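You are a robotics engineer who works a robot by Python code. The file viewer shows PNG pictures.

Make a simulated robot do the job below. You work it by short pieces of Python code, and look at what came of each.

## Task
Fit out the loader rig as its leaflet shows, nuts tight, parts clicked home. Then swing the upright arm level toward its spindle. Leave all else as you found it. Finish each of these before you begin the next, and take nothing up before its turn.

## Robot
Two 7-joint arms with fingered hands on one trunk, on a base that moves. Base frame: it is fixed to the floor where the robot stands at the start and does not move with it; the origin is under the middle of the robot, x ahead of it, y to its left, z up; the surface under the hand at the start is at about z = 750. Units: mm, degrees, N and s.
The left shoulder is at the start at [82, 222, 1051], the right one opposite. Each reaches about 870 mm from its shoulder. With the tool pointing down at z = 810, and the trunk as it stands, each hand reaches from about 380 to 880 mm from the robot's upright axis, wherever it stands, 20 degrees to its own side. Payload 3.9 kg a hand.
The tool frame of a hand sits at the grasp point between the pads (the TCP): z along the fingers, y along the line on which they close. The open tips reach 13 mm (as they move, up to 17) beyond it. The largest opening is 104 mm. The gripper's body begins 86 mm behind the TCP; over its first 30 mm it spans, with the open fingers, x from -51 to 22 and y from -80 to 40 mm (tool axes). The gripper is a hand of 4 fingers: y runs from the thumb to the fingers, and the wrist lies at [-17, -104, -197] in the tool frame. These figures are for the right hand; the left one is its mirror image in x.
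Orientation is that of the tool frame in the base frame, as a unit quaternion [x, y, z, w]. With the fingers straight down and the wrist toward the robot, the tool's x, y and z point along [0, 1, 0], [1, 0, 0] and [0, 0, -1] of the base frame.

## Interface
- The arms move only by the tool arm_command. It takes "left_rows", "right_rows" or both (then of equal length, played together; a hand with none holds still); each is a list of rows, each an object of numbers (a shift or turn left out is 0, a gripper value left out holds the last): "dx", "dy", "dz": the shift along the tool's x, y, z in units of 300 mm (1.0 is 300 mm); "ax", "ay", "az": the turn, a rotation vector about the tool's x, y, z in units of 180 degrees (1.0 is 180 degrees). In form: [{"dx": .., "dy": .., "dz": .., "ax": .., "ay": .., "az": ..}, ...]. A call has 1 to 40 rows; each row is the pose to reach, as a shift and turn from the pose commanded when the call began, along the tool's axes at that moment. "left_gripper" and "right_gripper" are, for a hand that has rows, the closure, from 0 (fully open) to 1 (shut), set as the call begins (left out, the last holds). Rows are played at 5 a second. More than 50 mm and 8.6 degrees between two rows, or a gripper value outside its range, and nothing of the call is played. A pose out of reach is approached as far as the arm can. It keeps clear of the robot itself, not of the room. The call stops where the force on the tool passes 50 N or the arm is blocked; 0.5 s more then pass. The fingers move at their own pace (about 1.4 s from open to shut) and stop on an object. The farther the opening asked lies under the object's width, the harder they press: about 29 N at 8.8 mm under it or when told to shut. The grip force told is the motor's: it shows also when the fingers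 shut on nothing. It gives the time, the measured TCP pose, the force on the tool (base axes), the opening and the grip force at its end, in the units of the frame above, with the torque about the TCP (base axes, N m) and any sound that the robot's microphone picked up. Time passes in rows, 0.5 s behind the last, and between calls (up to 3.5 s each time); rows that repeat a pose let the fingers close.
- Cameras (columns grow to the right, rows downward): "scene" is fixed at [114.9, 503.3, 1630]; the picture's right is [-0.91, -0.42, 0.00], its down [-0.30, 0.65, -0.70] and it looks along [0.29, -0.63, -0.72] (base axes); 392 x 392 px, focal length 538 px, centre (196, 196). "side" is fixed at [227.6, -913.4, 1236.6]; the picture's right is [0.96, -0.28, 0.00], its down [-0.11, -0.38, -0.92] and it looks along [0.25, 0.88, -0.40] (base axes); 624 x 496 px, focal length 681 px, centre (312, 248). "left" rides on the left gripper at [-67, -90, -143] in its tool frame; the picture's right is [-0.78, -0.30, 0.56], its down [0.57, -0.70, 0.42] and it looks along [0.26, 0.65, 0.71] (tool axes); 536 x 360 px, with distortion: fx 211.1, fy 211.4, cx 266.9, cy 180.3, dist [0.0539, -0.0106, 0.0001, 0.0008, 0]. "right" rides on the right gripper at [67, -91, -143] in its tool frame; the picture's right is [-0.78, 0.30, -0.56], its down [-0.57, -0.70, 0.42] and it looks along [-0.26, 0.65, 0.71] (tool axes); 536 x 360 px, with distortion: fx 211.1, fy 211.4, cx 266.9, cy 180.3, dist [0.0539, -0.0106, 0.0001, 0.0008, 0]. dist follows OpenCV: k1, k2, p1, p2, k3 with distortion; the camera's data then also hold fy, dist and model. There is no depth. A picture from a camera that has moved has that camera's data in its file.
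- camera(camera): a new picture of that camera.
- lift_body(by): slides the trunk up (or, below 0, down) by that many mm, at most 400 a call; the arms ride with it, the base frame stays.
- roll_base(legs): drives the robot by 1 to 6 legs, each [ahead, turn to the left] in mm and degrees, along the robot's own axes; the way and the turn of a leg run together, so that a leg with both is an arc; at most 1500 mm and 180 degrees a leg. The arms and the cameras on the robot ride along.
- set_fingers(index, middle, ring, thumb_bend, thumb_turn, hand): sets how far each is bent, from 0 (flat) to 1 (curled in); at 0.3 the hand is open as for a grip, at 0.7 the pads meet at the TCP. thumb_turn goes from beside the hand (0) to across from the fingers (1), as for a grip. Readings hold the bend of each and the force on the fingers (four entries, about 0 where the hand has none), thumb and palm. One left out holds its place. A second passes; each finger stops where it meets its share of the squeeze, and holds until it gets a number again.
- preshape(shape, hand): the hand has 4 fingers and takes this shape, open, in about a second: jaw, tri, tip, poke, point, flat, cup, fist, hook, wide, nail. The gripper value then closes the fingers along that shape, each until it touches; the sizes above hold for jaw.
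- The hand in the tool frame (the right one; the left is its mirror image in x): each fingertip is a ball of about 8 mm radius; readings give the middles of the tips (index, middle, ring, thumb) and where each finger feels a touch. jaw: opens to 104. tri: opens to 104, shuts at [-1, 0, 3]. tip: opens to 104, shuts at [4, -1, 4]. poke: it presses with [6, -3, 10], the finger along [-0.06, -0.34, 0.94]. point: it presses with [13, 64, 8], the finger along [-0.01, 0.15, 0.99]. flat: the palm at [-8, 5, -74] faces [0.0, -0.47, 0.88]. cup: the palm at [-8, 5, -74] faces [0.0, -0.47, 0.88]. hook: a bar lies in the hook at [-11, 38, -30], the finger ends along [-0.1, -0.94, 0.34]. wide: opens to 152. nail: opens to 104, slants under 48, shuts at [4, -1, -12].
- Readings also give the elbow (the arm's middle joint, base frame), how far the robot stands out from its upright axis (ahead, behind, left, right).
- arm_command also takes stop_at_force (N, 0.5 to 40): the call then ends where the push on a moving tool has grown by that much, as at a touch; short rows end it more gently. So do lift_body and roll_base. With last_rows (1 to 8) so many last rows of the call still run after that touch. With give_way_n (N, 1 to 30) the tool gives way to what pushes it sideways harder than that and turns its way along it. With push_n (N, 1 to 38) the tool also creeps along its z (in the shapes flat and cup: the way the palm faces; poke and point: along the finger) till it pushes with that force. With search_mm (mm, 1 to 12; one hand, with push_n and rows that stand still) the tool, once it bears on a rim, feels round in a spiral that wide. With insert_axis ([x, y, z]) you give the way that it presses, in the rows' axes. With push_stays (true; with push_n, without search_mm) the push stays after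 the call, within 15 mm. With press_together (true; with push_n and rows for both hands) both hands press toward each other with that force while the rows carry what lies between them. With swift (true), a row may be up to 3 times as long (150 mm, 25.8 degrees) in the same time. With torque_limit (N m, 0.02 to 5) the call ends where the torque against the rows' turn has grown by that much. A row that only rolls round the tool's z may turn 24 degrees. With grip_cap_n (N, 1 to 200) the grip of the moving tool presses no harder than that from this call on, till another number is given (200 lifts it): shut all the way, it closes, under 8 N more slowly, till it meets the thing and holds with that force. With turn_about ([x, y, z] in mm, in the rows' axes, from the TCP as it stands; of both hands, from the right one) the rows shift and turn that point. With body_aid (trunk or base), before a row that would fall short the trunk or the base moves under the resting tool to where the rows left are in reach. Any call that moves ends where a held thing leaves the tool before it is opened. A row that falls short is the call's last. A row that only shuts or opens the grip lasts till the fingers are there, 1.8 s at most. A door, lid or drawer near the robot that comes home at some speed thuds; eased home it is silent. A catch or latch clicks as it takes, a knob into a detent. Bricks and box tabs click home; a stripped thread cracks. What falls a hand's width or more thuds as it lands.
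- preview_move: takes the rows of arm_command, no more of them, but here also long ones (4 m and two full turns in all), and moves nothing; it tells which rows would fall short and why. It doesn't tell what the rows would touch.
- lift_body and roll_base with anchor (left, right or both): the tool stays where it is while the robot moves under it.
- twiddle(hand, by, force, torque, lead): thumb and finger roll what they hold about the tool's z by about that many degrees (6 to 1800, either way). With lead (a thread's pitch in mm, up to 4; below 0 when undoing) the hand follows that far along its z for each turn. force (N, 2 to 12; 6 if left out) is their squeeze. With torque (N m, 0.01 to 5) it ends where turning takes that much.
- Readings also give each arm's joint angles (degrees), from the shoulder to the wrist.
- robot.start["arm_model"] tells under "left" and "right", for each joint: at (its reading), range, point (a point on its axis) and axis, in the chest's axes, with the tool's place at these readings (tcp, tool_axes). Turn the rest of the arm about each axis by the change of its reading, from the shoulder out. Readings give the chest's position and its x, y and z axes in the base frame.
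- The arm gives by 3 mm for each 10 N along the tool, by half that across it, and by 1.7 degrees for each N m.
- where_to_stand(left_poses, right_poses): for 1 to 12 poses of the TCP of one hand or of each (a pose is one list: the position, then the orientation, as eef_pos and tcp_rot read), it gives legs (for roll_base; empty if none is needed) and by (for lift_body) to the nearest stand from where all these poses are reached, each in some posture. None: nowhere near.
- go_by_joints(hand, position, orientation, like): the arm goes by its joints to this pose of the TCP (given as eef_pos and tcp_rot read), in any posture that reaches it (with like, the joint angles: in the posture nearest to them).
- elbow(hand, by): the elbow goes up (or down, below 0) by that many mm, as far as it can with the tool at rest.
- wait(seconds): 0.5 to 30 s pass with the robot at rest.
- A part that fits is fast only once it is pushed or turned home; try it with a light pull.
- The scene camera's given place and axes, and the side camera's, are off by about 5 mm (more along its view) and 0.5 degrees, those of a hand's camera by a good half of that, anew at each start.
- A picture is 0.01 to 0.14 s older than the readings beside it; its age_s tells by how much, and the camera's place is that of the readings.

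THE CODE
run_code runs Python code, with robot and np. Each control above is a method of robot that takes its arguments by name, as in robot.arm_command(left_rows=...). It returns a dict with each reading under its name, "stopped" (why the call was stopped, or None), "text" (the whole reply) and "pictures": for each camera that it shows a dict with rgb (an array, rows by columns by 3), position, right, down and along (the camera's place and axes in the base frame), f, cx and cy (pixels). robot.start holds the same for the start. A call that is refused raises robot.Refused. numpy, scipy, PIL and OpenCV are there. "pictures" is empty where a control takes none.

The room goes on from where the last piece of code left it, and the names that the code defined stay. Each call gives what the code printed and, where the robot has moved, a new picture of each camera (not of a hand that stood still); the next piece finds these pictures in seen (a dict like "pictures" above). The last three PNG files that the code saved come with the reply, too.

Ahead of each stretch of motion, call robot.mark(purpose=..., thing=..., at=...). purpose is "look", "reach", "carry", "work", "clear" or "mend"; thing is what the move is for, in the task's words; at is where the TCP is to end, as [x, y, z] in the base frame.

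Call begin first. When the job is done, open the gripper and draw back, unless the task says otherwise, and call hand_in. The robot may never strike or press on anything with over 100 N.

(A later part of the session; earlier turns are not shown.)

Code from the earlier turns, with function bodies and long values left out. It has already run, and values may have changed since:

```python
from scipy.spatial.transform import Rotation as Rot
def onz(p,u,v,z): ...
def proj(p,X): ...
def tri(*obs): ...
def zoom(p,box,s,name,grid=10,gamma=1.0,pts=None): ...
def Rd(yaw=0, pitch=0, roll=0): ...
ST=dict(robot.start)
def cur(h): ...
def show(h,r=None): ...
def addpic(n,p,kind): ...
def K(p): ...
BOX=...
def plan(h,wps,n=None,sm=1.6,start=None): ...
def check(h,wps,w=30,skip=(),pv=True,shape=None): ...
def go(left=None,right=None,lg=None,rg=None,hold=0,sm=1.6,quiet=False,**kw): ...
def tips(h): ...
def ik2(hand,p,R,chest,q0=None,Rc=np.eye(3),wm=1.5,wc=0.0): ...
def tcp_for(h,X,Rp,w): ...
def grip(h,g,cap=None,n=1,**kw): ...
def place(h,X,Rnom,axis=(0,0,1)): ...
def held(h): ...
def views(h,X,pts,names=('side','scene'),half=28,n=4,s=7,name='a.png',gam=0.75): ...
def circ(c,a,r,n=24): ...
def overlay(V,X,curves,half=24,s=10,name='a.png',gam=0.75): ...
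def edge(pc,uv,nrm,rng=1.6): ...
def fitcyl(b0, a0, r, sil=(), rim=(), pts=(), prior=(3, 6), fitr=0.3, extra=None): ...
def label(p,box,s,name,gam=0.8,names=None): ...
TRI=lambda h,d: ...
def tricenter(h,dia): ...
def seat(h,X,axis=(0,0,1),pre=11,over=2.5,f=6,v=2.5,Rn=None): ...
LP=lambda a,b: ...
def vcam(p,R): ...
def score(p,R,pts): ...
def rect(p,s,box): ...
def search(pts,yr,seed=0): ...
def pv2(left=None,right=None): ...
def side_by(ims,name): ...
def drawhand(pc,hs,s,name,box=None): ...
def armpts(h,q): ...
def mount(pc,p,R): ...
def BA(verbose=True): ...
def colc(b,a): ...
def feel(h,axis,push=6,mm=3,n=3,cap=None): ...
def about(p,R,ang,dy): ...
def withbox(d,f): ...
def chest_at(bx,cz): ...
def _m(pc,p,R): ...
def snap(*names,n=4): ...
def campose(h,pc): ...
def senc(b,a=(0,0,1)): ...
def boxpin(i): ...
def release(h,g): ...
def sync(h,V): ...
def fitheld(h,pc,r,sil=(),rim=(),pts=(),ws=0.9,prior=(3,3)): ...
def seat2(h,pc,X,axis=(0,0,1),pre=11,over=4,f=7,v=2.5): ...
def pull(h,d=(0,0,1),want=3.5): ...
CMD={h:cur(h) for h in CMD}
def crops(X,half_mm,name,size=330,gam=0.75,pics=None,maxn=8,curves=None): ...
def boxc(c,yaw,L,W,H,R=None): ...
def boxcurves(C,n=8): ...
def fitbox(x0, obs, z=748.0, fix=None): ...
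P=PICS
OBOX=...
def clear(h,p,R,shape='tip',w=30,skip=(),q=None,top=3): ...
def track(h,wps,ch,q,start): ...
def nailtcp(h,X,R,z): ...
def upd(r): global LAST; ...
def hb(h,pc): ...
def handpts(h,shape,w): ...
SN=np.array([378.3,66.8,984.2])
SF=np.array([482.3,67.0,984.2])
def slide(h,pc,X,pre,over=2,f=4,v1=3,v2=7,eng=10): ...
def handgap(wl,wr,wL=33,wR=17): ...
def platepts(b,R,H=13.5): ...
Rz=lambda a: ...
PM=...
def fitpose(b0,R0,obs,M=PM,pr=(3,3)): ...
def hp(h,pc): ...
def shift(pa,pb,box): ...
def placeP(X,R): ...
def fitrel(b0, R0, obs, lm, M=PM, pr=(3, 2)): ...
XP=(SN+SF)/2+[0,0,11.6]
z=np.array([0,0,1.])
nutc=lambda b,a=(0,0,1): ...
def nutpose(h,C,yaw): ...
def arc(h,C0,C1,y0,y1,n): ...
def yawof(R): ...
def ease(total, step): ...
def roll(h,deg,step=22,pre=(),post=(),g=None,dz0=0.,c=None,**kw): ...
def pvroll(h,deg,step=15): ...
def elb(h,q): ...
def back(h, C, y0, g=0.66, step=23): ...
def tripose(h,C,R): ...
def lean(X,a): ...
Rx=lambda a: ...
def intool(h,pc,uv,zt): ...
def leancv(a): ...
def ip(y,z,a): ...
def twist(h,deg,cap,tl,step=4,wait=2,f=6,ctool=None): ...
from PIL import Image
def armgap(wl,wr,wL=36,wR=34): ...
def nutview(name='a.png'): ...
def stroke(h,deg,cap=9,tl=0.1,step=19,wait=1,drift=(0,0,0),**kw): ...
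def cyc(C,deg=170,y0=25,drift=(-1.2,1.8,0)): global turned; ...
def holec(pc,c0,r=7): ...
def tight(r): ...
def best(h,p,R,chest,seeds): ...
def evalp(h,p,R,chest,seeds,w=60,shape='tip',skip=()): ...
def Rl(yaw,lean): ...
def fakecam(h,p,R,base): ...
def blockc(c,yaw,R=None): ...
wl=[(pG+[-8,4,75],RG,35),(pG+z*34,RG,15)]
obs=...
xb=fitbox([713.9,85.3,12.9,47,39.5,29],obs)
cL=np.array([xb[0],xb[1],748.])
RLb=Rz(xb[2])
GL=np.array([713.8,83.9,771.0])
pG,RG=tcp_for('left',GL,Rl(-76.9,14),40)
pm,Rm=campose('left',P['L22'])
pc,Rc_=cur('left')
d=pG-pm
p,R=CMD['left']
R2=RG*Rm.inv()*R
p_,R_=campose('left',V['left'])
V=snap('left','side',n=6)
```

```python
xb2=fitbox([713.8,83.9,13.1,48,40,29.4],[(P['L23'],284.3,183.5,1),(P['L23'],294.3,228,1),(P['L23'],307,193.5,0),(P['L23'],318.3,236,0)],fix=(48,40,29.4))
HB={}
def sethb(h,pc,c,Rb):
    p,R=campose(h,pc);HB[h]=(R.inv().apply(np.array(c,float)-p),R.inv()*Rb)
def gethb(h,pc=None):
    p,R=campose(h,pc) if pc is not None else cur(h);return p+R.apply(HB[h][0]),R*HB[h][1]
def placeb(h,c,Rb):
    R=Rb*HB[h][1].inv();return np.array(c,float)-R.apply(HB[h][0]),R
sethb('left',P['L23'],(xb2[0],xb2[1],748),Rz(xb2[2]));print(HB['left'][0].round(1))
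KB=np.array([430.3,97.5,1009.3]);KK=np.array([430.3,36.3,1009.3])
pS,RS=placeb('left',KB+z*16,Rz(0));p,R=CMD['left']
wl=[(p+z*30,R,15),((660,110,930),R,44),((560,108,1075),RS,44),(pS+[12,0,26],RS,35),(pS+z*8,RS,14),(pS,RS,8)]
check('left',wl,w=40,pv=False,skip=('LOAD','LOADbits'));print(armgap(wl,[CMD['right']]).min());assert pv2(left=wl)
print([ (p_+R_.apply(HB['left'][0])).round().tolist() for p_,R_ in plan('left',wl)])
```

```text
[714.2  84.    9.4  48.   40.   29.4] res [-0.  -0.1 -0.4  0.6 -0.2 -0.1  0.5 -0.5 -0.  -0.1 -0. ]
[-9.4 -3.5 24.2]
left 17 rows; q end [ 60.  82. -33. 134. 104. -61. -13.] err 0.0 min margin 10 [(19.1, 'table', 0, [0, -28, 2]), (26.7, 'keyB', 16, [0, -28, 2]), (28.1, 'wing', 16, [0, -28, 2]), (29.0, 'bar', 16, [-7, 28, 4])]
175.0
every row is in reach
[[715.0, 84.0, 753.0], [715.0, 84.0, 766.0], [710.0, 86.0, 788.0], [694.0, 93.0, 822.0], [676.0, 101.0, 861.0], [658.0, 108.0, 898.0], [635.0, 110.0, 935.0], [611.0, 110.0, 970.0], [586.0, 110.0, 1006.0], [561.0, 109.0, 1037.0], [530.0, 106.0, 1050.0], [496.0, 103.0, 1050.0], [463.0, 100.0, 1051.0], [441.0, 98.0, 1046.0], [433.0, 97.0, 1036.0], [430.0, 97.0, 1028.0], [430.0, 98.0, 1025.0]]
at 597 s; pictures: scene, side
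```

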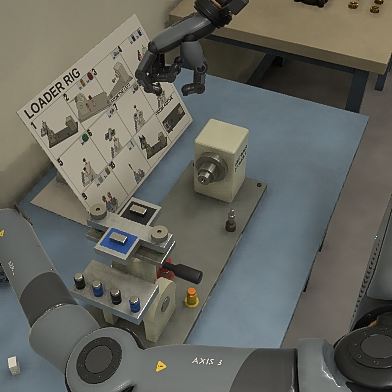

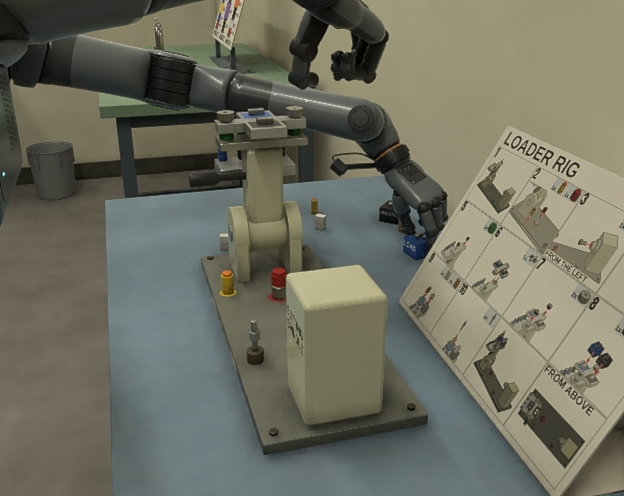

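```python
robot.mark(purpose='carry',thing='LOAD block',at=[float(x) for x in pS-z*16])
r=go(left=wl);print(ST['left_touch'],ST['left_fingertips'])
V=snap('side','left','right',n=6);addpic('L24',V['left'],'left');addpic('R15',V['right'],'right');addpic('S6',V['side'],'side')
c,Rb=gethb('left',V['left']);print(c.round(1),Rb.as_euler('xyz',degrees=True).round(1))
keyc=lambda Kc:boxcurves(boxc(Kc,0,24,12.3,6.5),4)
overlay(V,KB+z*22,boxcurves(boxc(c,0,48,40,29.4,Rb),5)+keyc(KB)+keyc(KK),half=30,s=10)
```

```text
left p [ 433.1   95.7 1050.4] z [ 0.241 -0.015 -0.97 ] y [ 0.199 -0.978  0.064] F [-0.1, 0.2, -0.8] M [0.0, -0.02, -0.02] w 31.9 gf 15.9 stopped None
   err [-0.9 -0.6 -0.8] [-0.17  0.24 -0.24] q [75.4, 88.9, -49.3, 134.5, 110.4, -53.9, -15.7]
  > left joints allow a turn about the tool's z of: [180.0, -20.0]
[[-8.4, 17.9, 3.9], None, None, [-1.0, -22.1, 2.5]] [[-8.7, 21.8, 3.2], [10.7, -1.2, -56.8], [29.5, -5.4, -64.1], [0.4, -27.1, 2.4]]
[ 429.2   97.4 1025.5] [-0.2 -0.  -0.1]
at 601 s; pictures: scene, left, side, a.png
```

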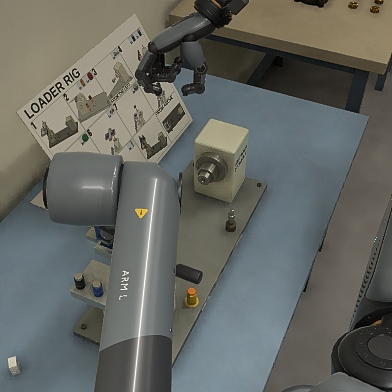

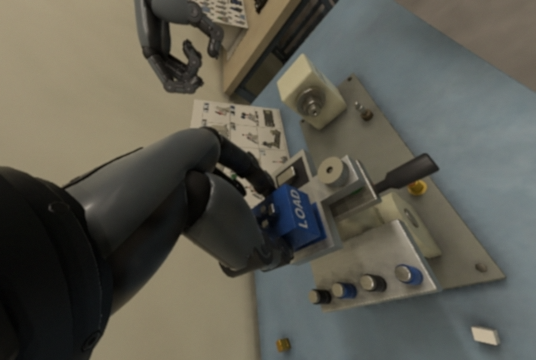

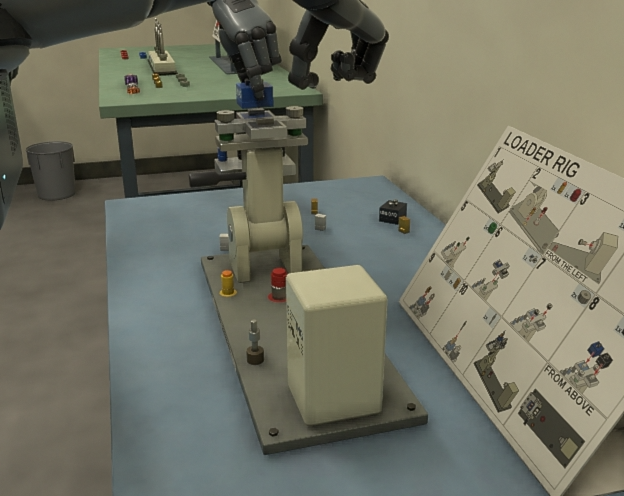

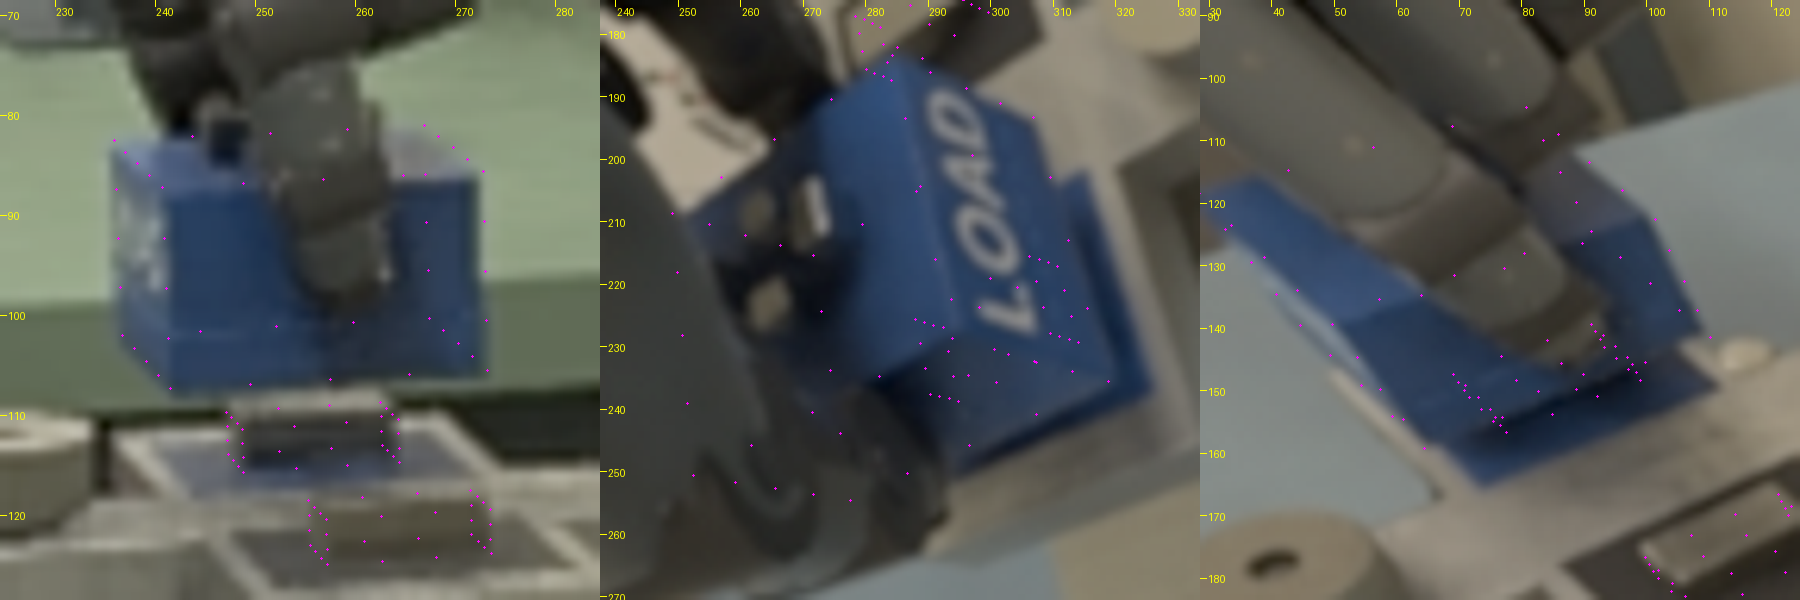

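```python
def strip(items,name):
    ims=[zoom(p_,box,s,None,5,0.7) for p_,box,s in items]
    W=sum(i.width for i in ims);im=Image.new('RGB',(W,max(i.height for i in ims)));x=0
    for i in ims:im.paste(i,(x,0));x+=i.width
    im.save(name)
strip([(P['R15'],(20,105,160,215),11)],'a.png');strip([(P['L24'],(265,145,375,270),9)],'b.png');strip([(P['S6'],(210,76,310,142),14)],'c.png')
print(PM)
for n in('R15','L24','S6'):print(n,proj(K(P[n]),SN+[0,0,38.4]).round(1),proj(K(P[n]),SF+[0,0,38.4]).round(1))
```

```text
{'hN': (-52.4, 0, 13.5), 'hF': (52.4, 0, 13.5), 'kF': (26.4, -56.5, 13.5), 'kN': (-26.4, -56.5, 13.5), 'iN': (-26.4, -13.9, 13.5), 'eR': (-66.8, -13.9, 13.5), 'eL': (-66.8, 13.9, 13.5), 'bN': (-26.4, 56.5, 13.5), 'bF': (26.4, 56.5, 13.5), 'fR': (66.8, -13.9, 13.5), 'fL': (66.8, 13.9, 13.5), 'iF': (26.4, -13.9, 13.5)}
R15 [ 40.6 179. ] [138.5 138.5]
L24 [329.6 169.5] [255.4 218.5]
S6 [224.8 112. ] [293.9 107.8]
at 601 s; pictures: a.png, b.png, c.png
```

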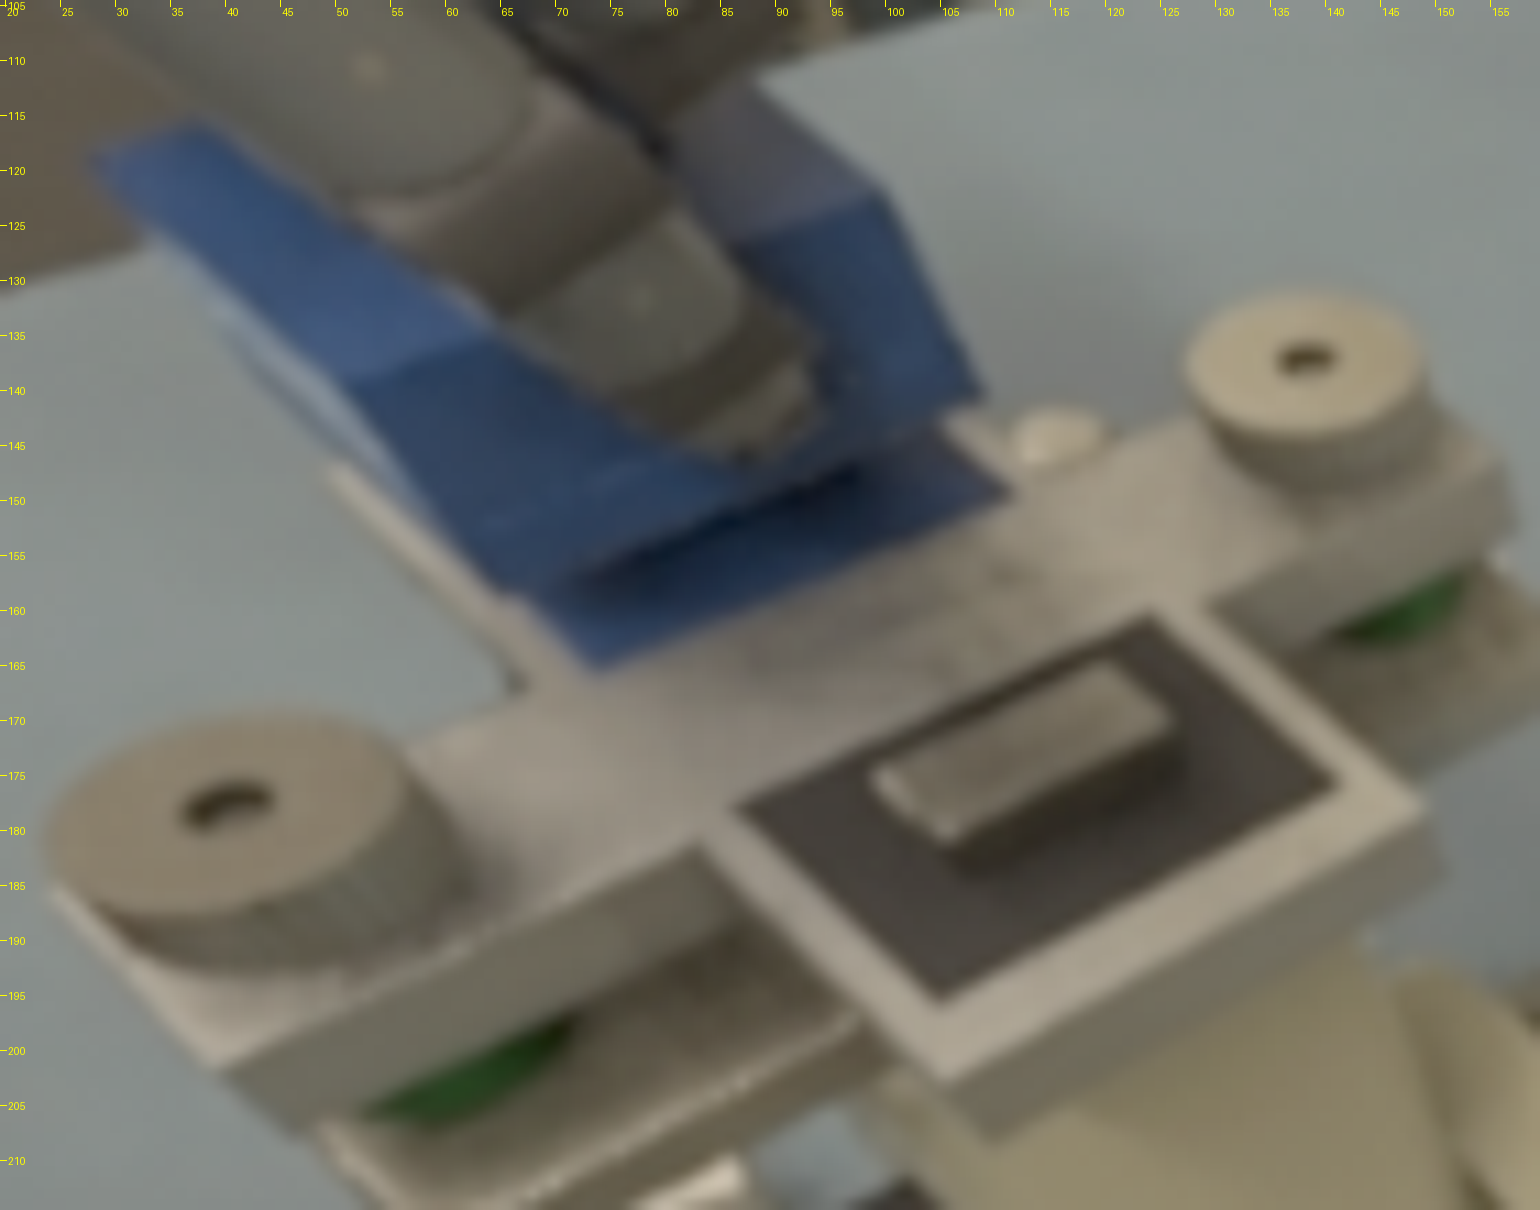

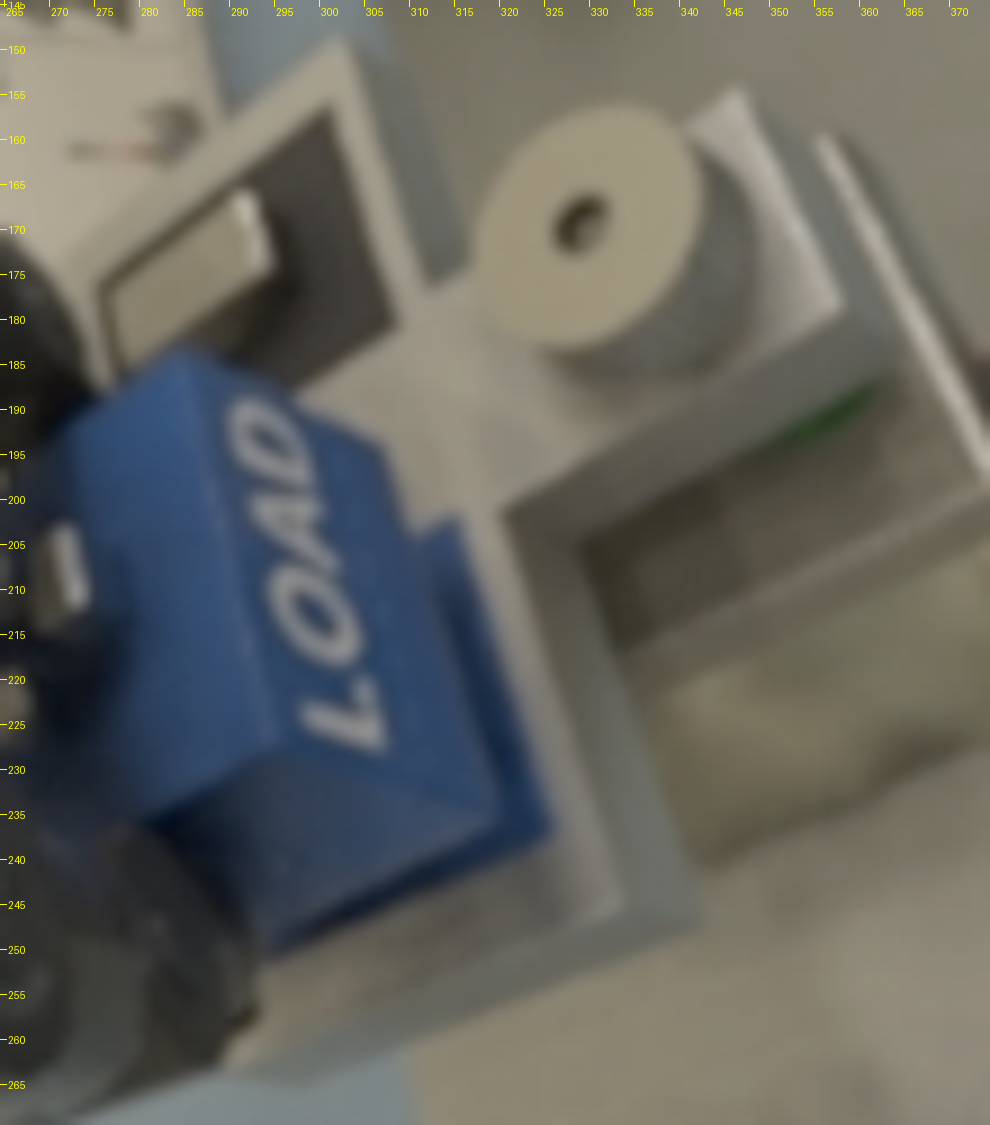

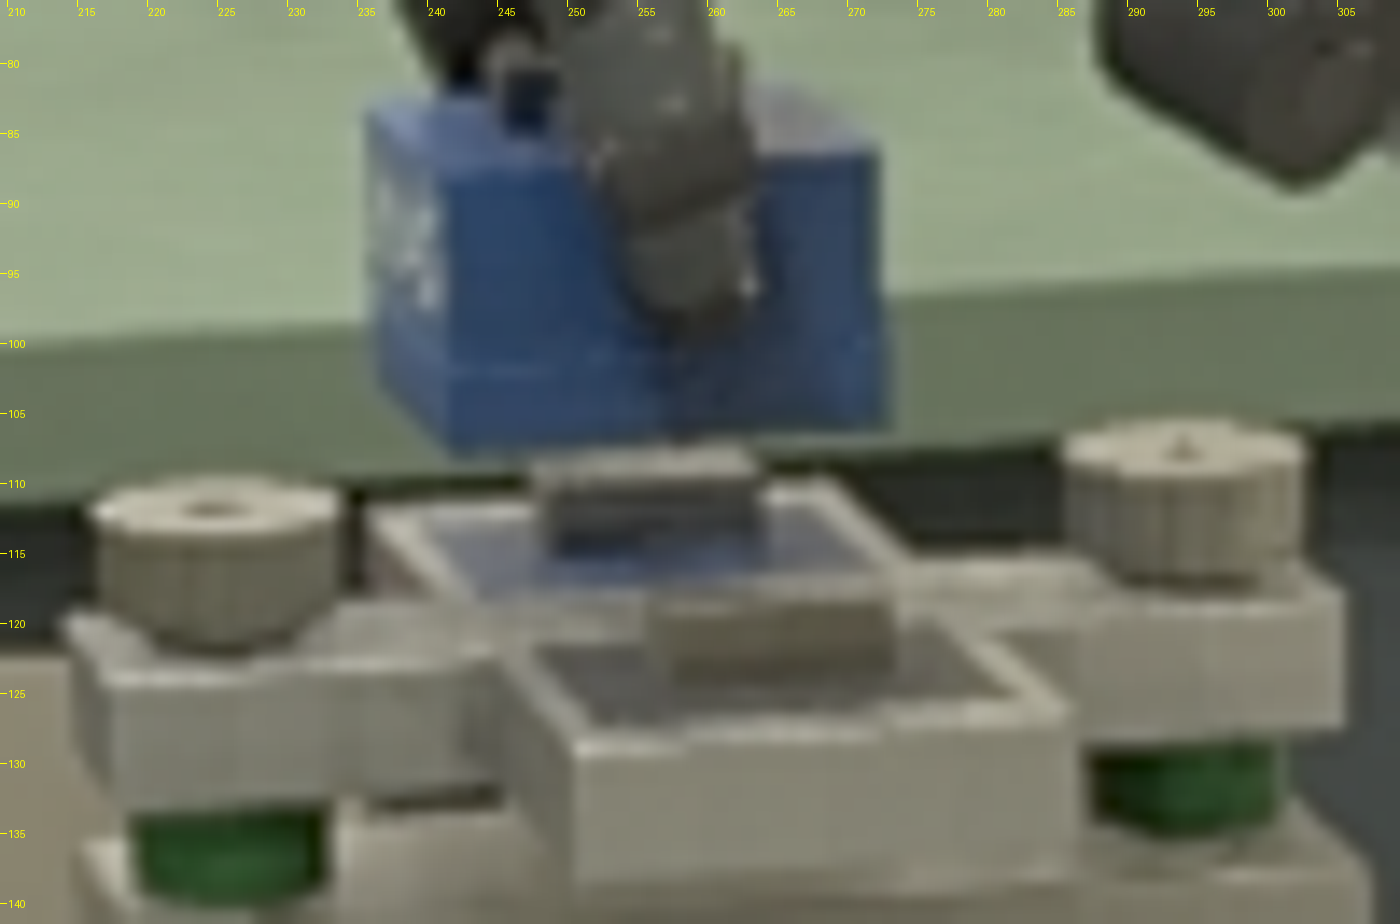

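```python
PM['iL']=(-26.4,13.9,13.5)
def LMK(n,d):
    return [(n,(SN+[0,0,38.4] if k=='N' else SF+[0,0,38.4] if k=='F' else XP+np.array(PM[k])),uv) for k,uv in d.items()]
LR15=dict(kN=(105.3,203),kF=(149,177.7),iN=(83,181.3),eR=(39,202),iF=(128.5,159.8),bN=(49,147.5),N=(40.2,178.6),F=(138.4,137.7))
LS6=dict(kN=(250.7,129.2),kF=(286.3,126.7),eR=(216.8,124.3),bN=(235.7,112),bF=(268.7,110),N=(224.4,111.8),F=(294,107.6),fR=(305.5,118))
lm=LMK('R15',LR15)+LMK('S6',LS6)+LMK('L24',dict(kN=(302.5,148),iN=(312,176.7),eR=(346.7,154),eL=(358.5,178.3),iL=(320,201),bN=(334,245.5),N=(329.3,169.5)))
def bc(sx,sy,t,L=48,W=40,H=29.4):return np.array([sx*L/2,sy*W/2,t*H])
obs=[('R15',bc(-1,-1,1),(50.7,139.3)),('R15',bc(-1,1,1),(27.3,119)),('R15',bc(1,-1,1),(100,121.8)),('R15',bc(-1,-1,0),(64.8,159)),('R15',bc(1,-1,0),(109.3,140.5)),
 ('L24',bc(-1,-1,1),(284.7,182.8)),('L24',bc(-1,1,1),(294.8,227.5)),('L24',bc(-1,-1,0),(307.2,193.7)),('L24',bc(-1,1,0),(320,235.7)),
 ('S6',bc(-1,-1,0),(241.3,108.1)),('S6',bc(1,-1,0),(272.9,106.1)),('S6',bc(-1,-1,1),(241,88)),('S6',bc(1,-1,1),(272.3,86.2)),('S6',bc(-1,1,1),(235.5,83))]
b,Rb,kk=fitrel(c,Rb,obs,lm)
# key of the black pad, as seen in R15 / L24
kt=[onz(kk['R15'],*uv,1016.3) for uv in((98.3,174.7),(105.3,181.5),(126.3,170.3),(119.7,164.3))];print(np.round(kt,1),np.mean(kt,0).round(1))
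print([onz(kk['L24'],*uv,1016.3).round(1) for uv in((292,165.3),(295,174.7),(276.5,177.3))])
print([onz(kk['R15'],*uv,1009.5).round(1) for uv in((85.8,177.7),(105,196),(141.5,175.7),(124.3,160),(73.7,166),(112,149))])
```

```text
b [ 428.59   98.4  1025.22] rpy [ 0.76 -0.17  1.6 ] sd [0.22 0.33 0.25 0.41 0.38 0.4 ]
res [[-0.4, 0.4], [-0.2, -0.1], [0.7, 0.2], [0.1, 0.0], [0.2, 0.2], [-0.1, 0.6], [0.1, 0.1], [-0.0, 0.1], [-0.1, -0.4], [0.2, -0.1], [0.0, -0.3], [-0.3, -0.0], [0.2, -0.1], [-0.4, -0.1], [0.1, 0.2], [1.0, 0.6], [-0.2, -0.5], [-1.3, -0.3], [0.3, -0.4], [-0.6, -0.5], [0.9, -0.1], [0.0, 0.3], [-0.7, -0.1], [0.3, -0.1], [-0.2, -0.3], [-0.1, -0.0], [0.3, -0.0], [0.4, 0.4], [-0.2, 0.4], [0.4, 0.2], [0.3, -0.4], [0.1, 0.5], [0.1, 0.0], [0.0, 0.0], [-0.5, -0.4], [-0.0, -0.1], [0.1, -0.1]]
[[ 418.2   45.  1016.3]
 [ 418.1   31.6 1016.3]
 [ 442.6   32.6 1016.3]
 [ 442.6   45.5 1016.3]] [ 430.4   38.7 1016.3]
[array([ 419.3,   29. , 1016.3]), array([ 418.5,   42.8, 1016.3]), array([ 444.5,   29.2, 1016.3])]
[array([ 408.2,   55.2, 1009.5]), array([ 408.5,   19.2, 1009.5]), array([ 452. ,   20.1, 1009.5]), array([ 452.2,   55.1, 1009.5]), array([ 408.1,   79.1, 1009.5]), array([ 452.2,   80.8, 1009.5])]
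at 601 s; pictures: none, as the robot has not moved
```

```python
KB=np.array([430.3,96.9,1009.3]);KK=np.array([430.3,36.9,1009.3])
def seatb(h,b,Rb,X,Rt,pre,over=3,f=8,v=2.5,wr=(0.6,0.6,1.0)):
    # b,Rb: measured pose of the held part now; X,Rt: where it is to sit
    dR=Rot.from_rotvec((Rt*Rb.inv()).as_rotvec()*np.array(wr));p,R=CMD[h];off=cur(h)[1].apply(HB[h][0])
    p1=p+(np.array(X,float)-b)+off-dR.apply(off);R1=dR*R;print('shift',(X-b).round(1),'turn',np.degrees(dR.as_rotvec()).round(1))
    r=go(**{h:[(p1+z*pre,R1,3),(p1-z*over,R1,v)]},stop_at_force=f,sm=1.0,quiet=True);show(h);print('down to',(cur(h)[0]-p1).round(1),ST[h+'_touch'],r.get('heard'));return r
robot.mark(purpose='work',thing='LOAD block',at=[435,94,1035])
r=seatb('left',b,Rb,KB,Rz(0),11,over=4,f=9)
V=snap('side','left','right',n=6)
BL=lambda Kc:boxcurves(boxc(Kc,0,48,40,29.4),5)
overlay(V,KB+z*15,BL(KB),half=30,s=10)
```

```text
shift [  1.7  -1.5 -15.9] turn [-0.5  0.1 -1.6]
  > left joints allow a turn about the tool's z of: [180.0, -20.0]
  > heard: snap
  > stopped in row 9 (left hand): the force on the tool changed by as much as was asked; the commanded pose now lies on the row's line, as far along as the tool got
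left p [ 434.1   95.7 1035.6] z [ 0.252 -0.028 -0.967] y [ 0.177 -0.981  0.075] F [0.1, 2.2, 1.7] M [0.0, 0.04, -0.04] w 28.9 gf 16.5 stopped stopped in row 9 (left hand): the force on the tool changed by as much as was asked; the commanded pose now lies on the row's line, as far along as the tool got
down to [-1.3  1.   0.6] [[-7.9, 17.3, 3.6], None, None, [-1.2, -21.4, 2.4]] snap
at 604 s; pictures: scene, left, side, a.png
```

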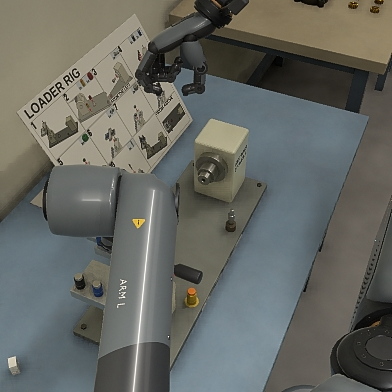

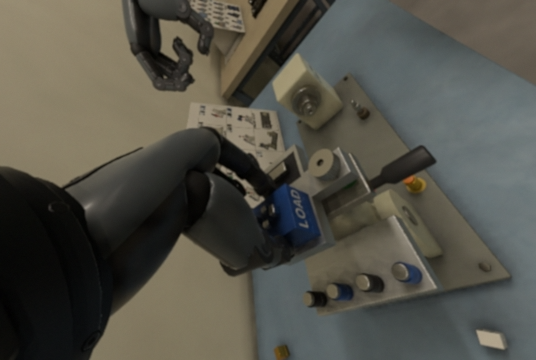

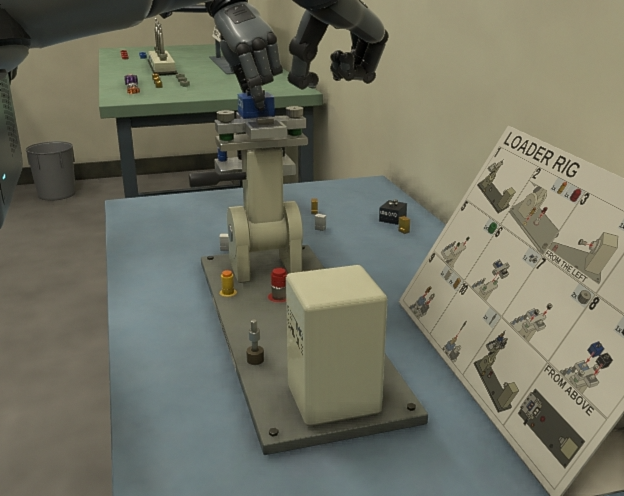

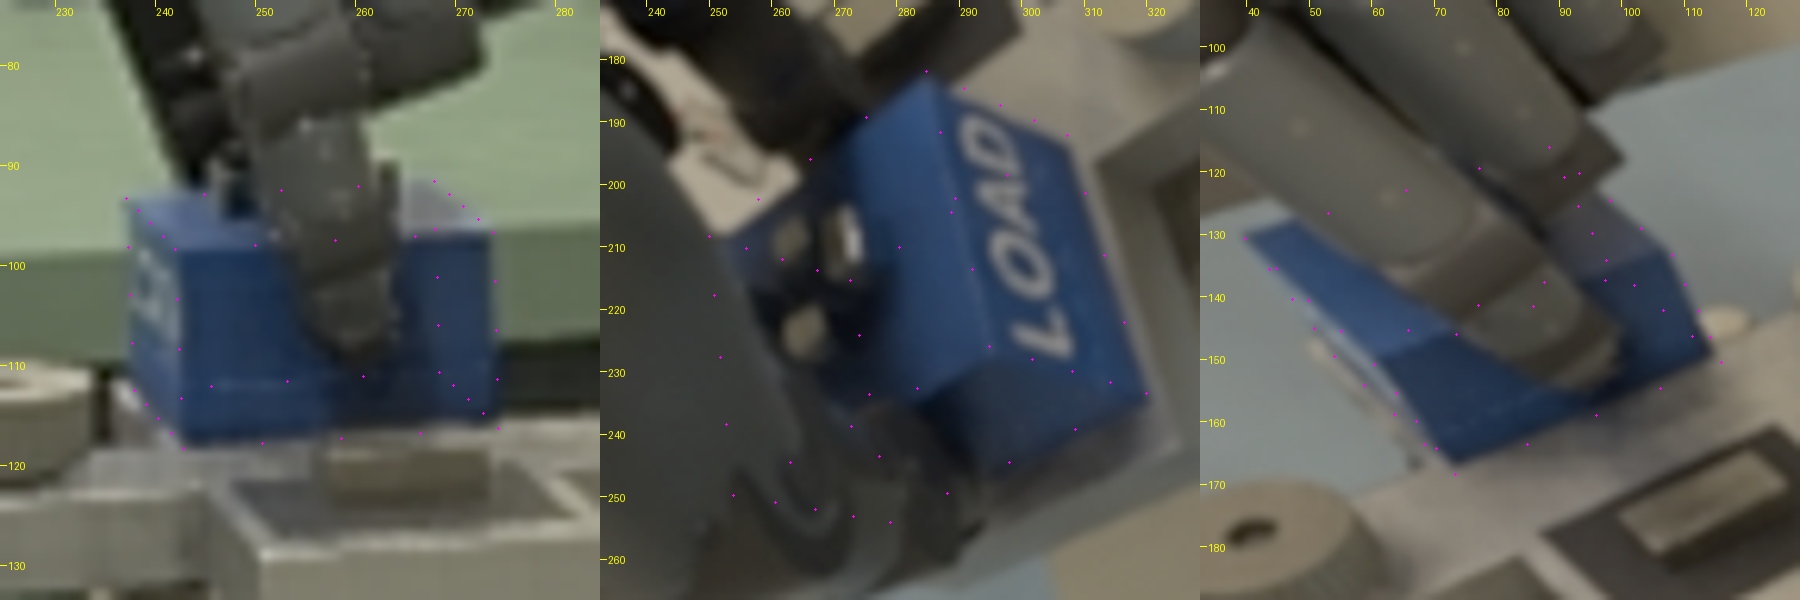

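```python
robot.mark(purpose='work',thing='LOAD block',at=[434,96,1038])
f=pull('left',want=4)
assert f<-2
robot.mark(purpose='clear',thing='LOAD block',at=[440,100,1075])
release('left',0.46)
BOX['LOADon']=((406.3,76.9,1009),(454.3,116.9,1039));BOX['LOADk']=((416,88,1039),(444.5,106,1046));OBOX.pop('LOAD');BOX.pop('LOADbits');BOX.pop('keyB')
GU=np.array([730.8,255.0,771.0]);pG,RG=tcp_for('left',GU,Rd(46.6+3),48);print(pG,yawof(RG))
p,R=CMD['left']
wl=[(p+z*32,R,14),((540,170,1075),Rd(-35),35),((660,240,960),Rd(25),35),(pG+[-6,0,85],RG,35),(pG+z*36,RG,15)]
check('left',wl+[(pG,RG,6)],w=66,pv=False,skip=('UNLOAD','LOADon'));print(pv2(left=wl+[(pG,RG,6)]))
```

```text
> left joints allow a turn about the tool's z of: [180.0, -20.0]
PULL mm 4.0 moved [ 1.2 -0.7  1.6] F [-3.1, 1.0, -8.0]
left p [ 435.5   95.  1036.5] z [ 0.242 -0.025 -0.97 ] y [ 0.18  -0.981  0.07 ] F [0.0, 0.8, -0.2] M [-0.04, 0.0, -0.01] w 58.2 gf 0.1 stopped None
   tips [[-9.7, 34.8, 4.9], [10.6, -3.0, -45.9], [30.0, -6.7, -53.8], [0.1, -37.1, 2.7]] ff [0.0, 0.0, 0.1, 0.0, 0.0, 0.0]
  > left joints allow a turn about the tool's z of: [180.0, -20.0]
[727.33119654 258.28923784 774.65694093] 57.57172935480282
left 32 rows; q end [ 71.  29. -80.  45.  48. -74.  99.] err 0.0 min margin 10 [(2.8, 'UNLOADbits', 31, [12, 8, -22]), (9.5, 'LOADk', 0, [12, 8, -22]), (15.0, 'keyK', 0, [-7, 41, 4]), (15.2, 'table', 31, [0, -41, 2])]
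every row is in reach
True
at 607 s; pictures: scene, left, side
```

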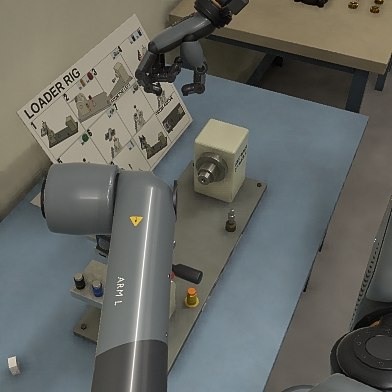

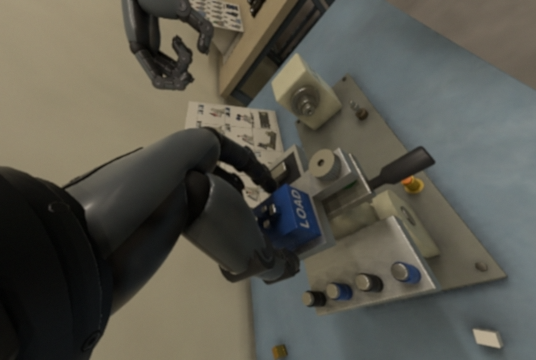

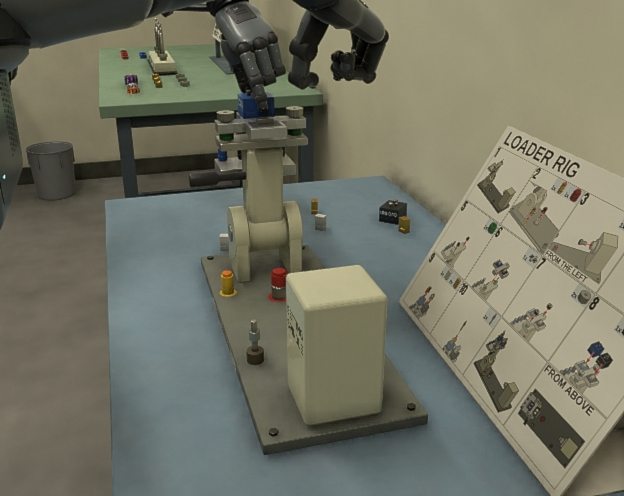

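```python
def armclear(h,wps):
    q=np.array(ST[h+'_joint angles']);ch=np.array(ST['chest position']);o=[]
    for p,R in plan(h,wps):
        q,e,m=ik2(h,p,R,ch,q,Rc=np.array(ST['chest axes']).T);A,ra=armpts(h,q)
        o.append(min((round(float((np.linalg.norm(np.maximum(0,np.maximum(np.array(lo)-A,A-np.array(hi))),axis=1)-ra).min())),n) for n,(lo,hi) in BOX.items()))
    return o
ac=armclear('left',wl+[(pG,RG,6)]);print(ac[::3],min(ac))
assert min(ac)[0]>15
robot.mark(purpose='reach',thing='UNLOAD block',at=[float(x) for x in pG])
r=go(left=wl,lg=0.365)
V=snap('side','left','right',n=6);addpic('L25',V['left'],'left');addpic('S7',V['side'],'side');addpic('R16',V['right'],'right');print(ST['left_fingertips'],ST['left_gripper_width'])
print(clear('left',*cur('left'),'tip',66,('UNLOAD','UNLOADbits'),np.array(ST['left_joint angles'])))
overlay({'l':V['left'],'s':V['side']},np.array([731,255,768.]),boxcurves(boxc((730.8,255.4,748),46.6,48,40,29.4),6),half=26,s=16,gam=0.55)
```

```text
[(171, 'LOADk'), (196, 'LOADk'), (191, 'LOADk'), (182, 'LOADk'), (129, 'LOADk'), (86, 'LOADon'), (70, 'LOADon'), (67, 's4'), (41, 's4'), (29, 's4'), (21, 's4')] (20, 's4')
left p [728.6 256.  813.4] z [ 0.017  0.016 -1.   ] y [0.539 0.842 0.023] F [0.8, 0.5, -0.6] M [-0.01, -0.04, 0.01] w 67.5 gf 0.1 stopped None
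   err [ 1.3 -2.3  2.7] [-0.1  -0.12 -0.2 ] q [74.6, 33.0, -81.7, 51.1, 51.1, -76.9, 99.7]
  > left joints allow a turn about the tool's z of: [100.0, -10.0]
[[-10.6, 40.3, 4.5], [10.6, -3.0, -45.9], [30.0, -6.7, -53.8], [1.0, -41.0, 3.1]] 67.5
[(32.3, 'brass1', [0, -41, 2]), (39.6, 's4', [999, 999, 7]), (51.4, 'side', [999, 999, 7])]
at 613 s; pictures: scene, left, side, a.png
```

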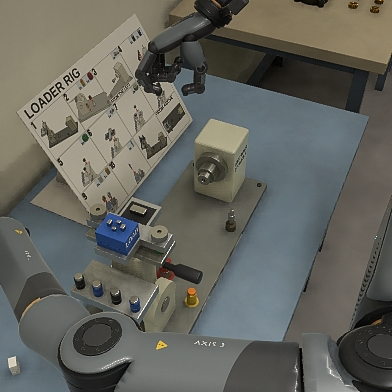

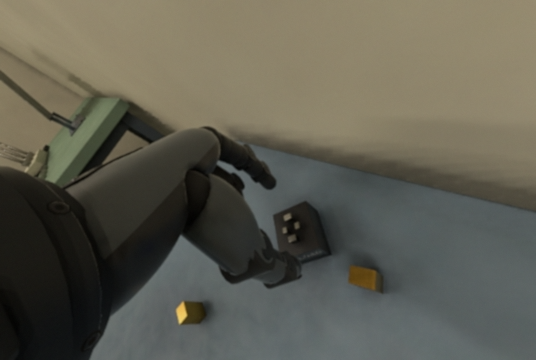

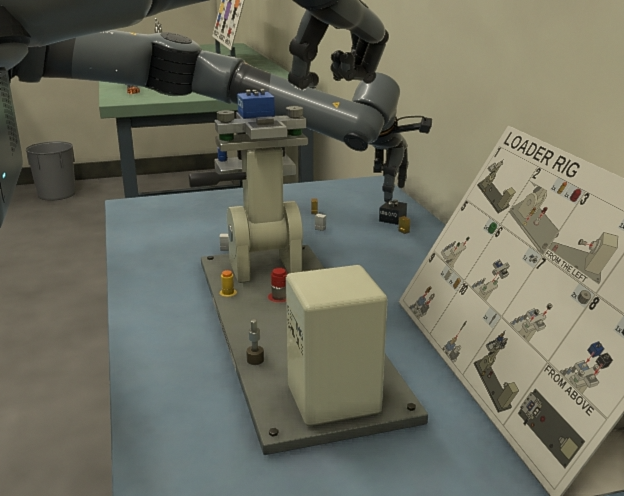

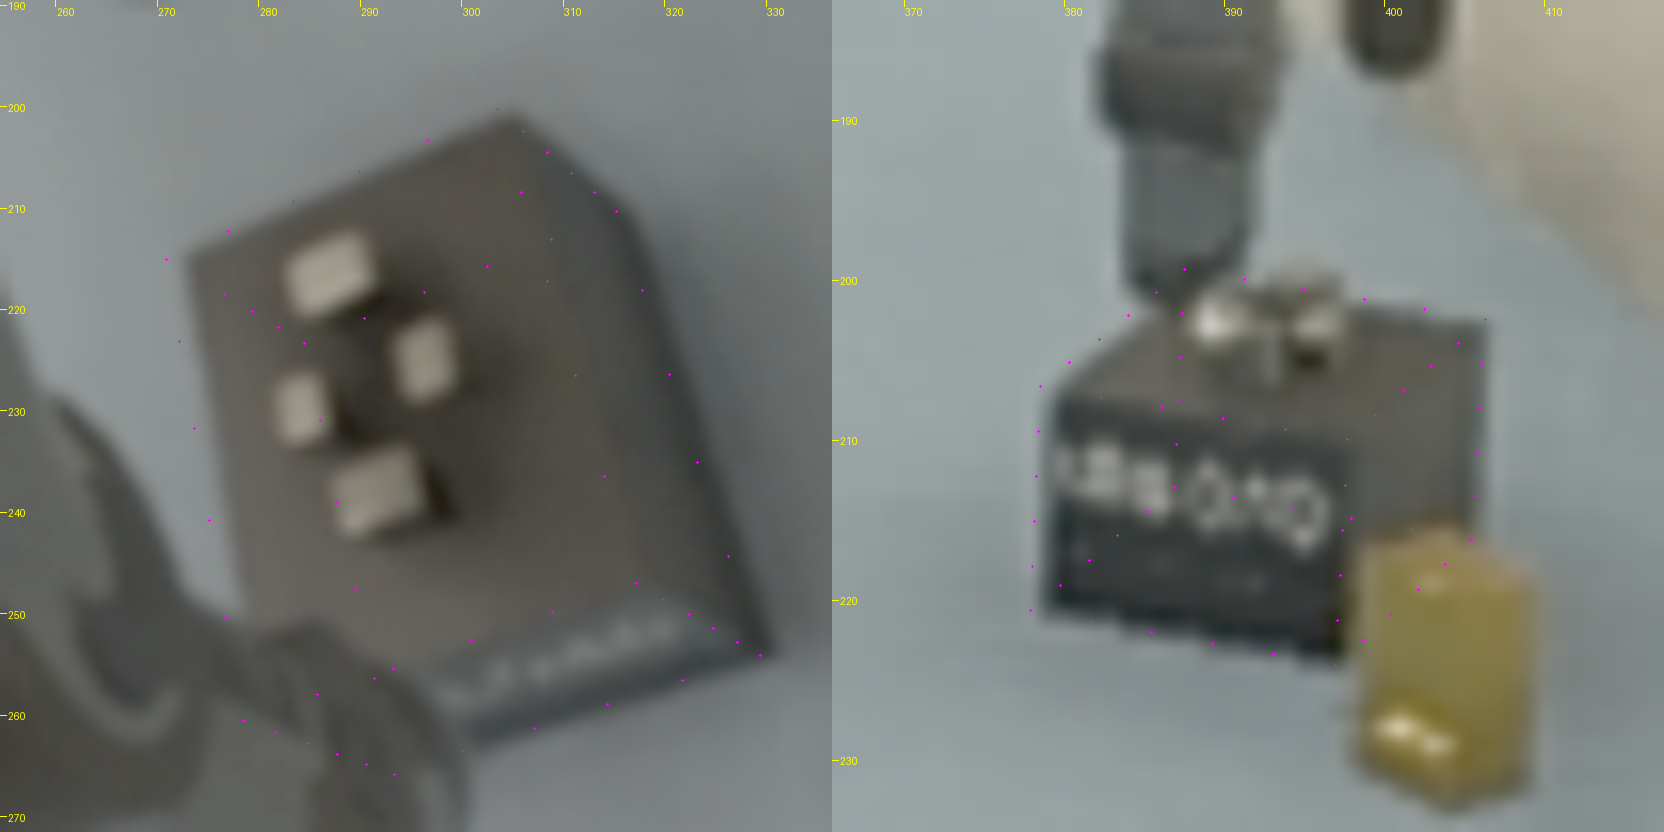

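```python
xb=fitbox([730.8,255.4,46.6,48,40,29.4],[(P['L25'],305.5,200.2,1),(P['L25'],272.5,214.5,1),(P['L25'],319,246.8,1),(P['L25'],316.8,210,0),(P['L25'],331.5,254.2,0),(P['S7'],379,207,1),(P['S7'],406.7,202.4,1),(P['S7'],378.4,221,0)],fix=(48,40,29.4))
cU=np.array([xb[0],xb[1],748.]);RU=Rz(xb[2])
for nm,a in(('A',(291.7,238)),('B',(287,216.5)),('C',(296.3,225)),('D',(284.3,229.8))):print(nm,[RU.inv().apply(onz(K(P['L25']),*a,zz)-cU).round(1).tolist() for zz in(782,783,784)])
GU=np.array([xb[0],xb[1],771.5])+RU.apply([0,-1.5,0]);pG,RG=tcp_for('left',GU,Rd(xb[2]+2.5),48)
pm,Rm=campose('left',P['L25']);d=pG-pm;p,R=CMD['left'];R2=RG*Rm.inv()*R;print(d.round(1))
w2=[(p+[d[0],d[1],-14],R2,10),(p+d,R2,7)];print(min(armclear('left',w2)))
assert np.hypot(*d[:2])<6 and min(armclear('left',w2))[0]>12
robot.mark(purpose='reach',thing='UNLOAD block',at=[float(x) for x in pG])
r=go(left=w2,sm=1.0)
grip('left',1.0,cap=16,n=2);print(ST['left_touch'])
V=snap('left','side',n=6);addpic('L26',V['left'],'left')
overlay(V,cU+z*18,boxcurves(boxc(cU,xb[2],48,40,29.4),6),half=28,s=14,gam=0.55)
```

```text
[731.8 253.9  46.3  48.   40.   29.4] res [-0.2 -0.2 -0.2  0.2  0.1  0.2  0.2  0.1 -0.3 -0.1  0.2 -0.1  0.4  0.3  0.2 -0.2  0.  -0.  -0. ]
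A [[-9.9, 1.4, 34.0], [-10.3, 0.9, 35.0], [-10.7, 0.5, 36.0]]
B [[12.5, 1.4, 34.0], [11.9, 1.0, 35.0], [11.4, 0.5, 36.0]]
C [[0.4, -6.1, 34.0], [-0.1, -6.5, 35.0], [-0.6, -7.0, 36.0]]
D [[0.5, 7.2, 34.0], [-0.0, 6.7, 35.0], [-0.5, 6.2, 36.0]]
[  0.9  -0.9 -38.9]
(18, 's4')
left p [728.8 255.7 773.8] z [ 0.015  0.021 -1.   ] y [0.546 0.837 0.025] F [0.1, -0.2, 0.4] M [-0.02, 0.0, 0.0] w 67.5 gf 0.1 stopped None
   err [ 0.1 -0.8  0.9] [ 0.06 -0.16 -0.15] q [72.1, 28.5, -83.0, 44.5, 49.8, -72.8, 99.4]
  > left joints allow a turn about the tool's z of: [70.0, -10.0]
left p [728.8 256.  773.9] z [ 0.015  0.021 -1.   ] y [0.546 0.837 0.025] F [0.4, -0.3, 1.5] M [-0.02, 0.0, 0.01] w 40.6 gf 16.2 stopped None
   tips [[-9.0, 27.3, 4.2], [11.6, -3.3, -52.1], [31.0, -6.6, -61.0], [2.6, -31.1, 3.2]] ff [14.9, 0.0, 0.0, 0.0, 14.9, 0.0]
  > left joints allow a turn about the tool's z of: [70.0, -10.0]
[[-7.8, 21.2, 3.8], None, None, [0.7, -24.7, 2.8]]
at 616 s; pictures: scene, left, side, a.png
```

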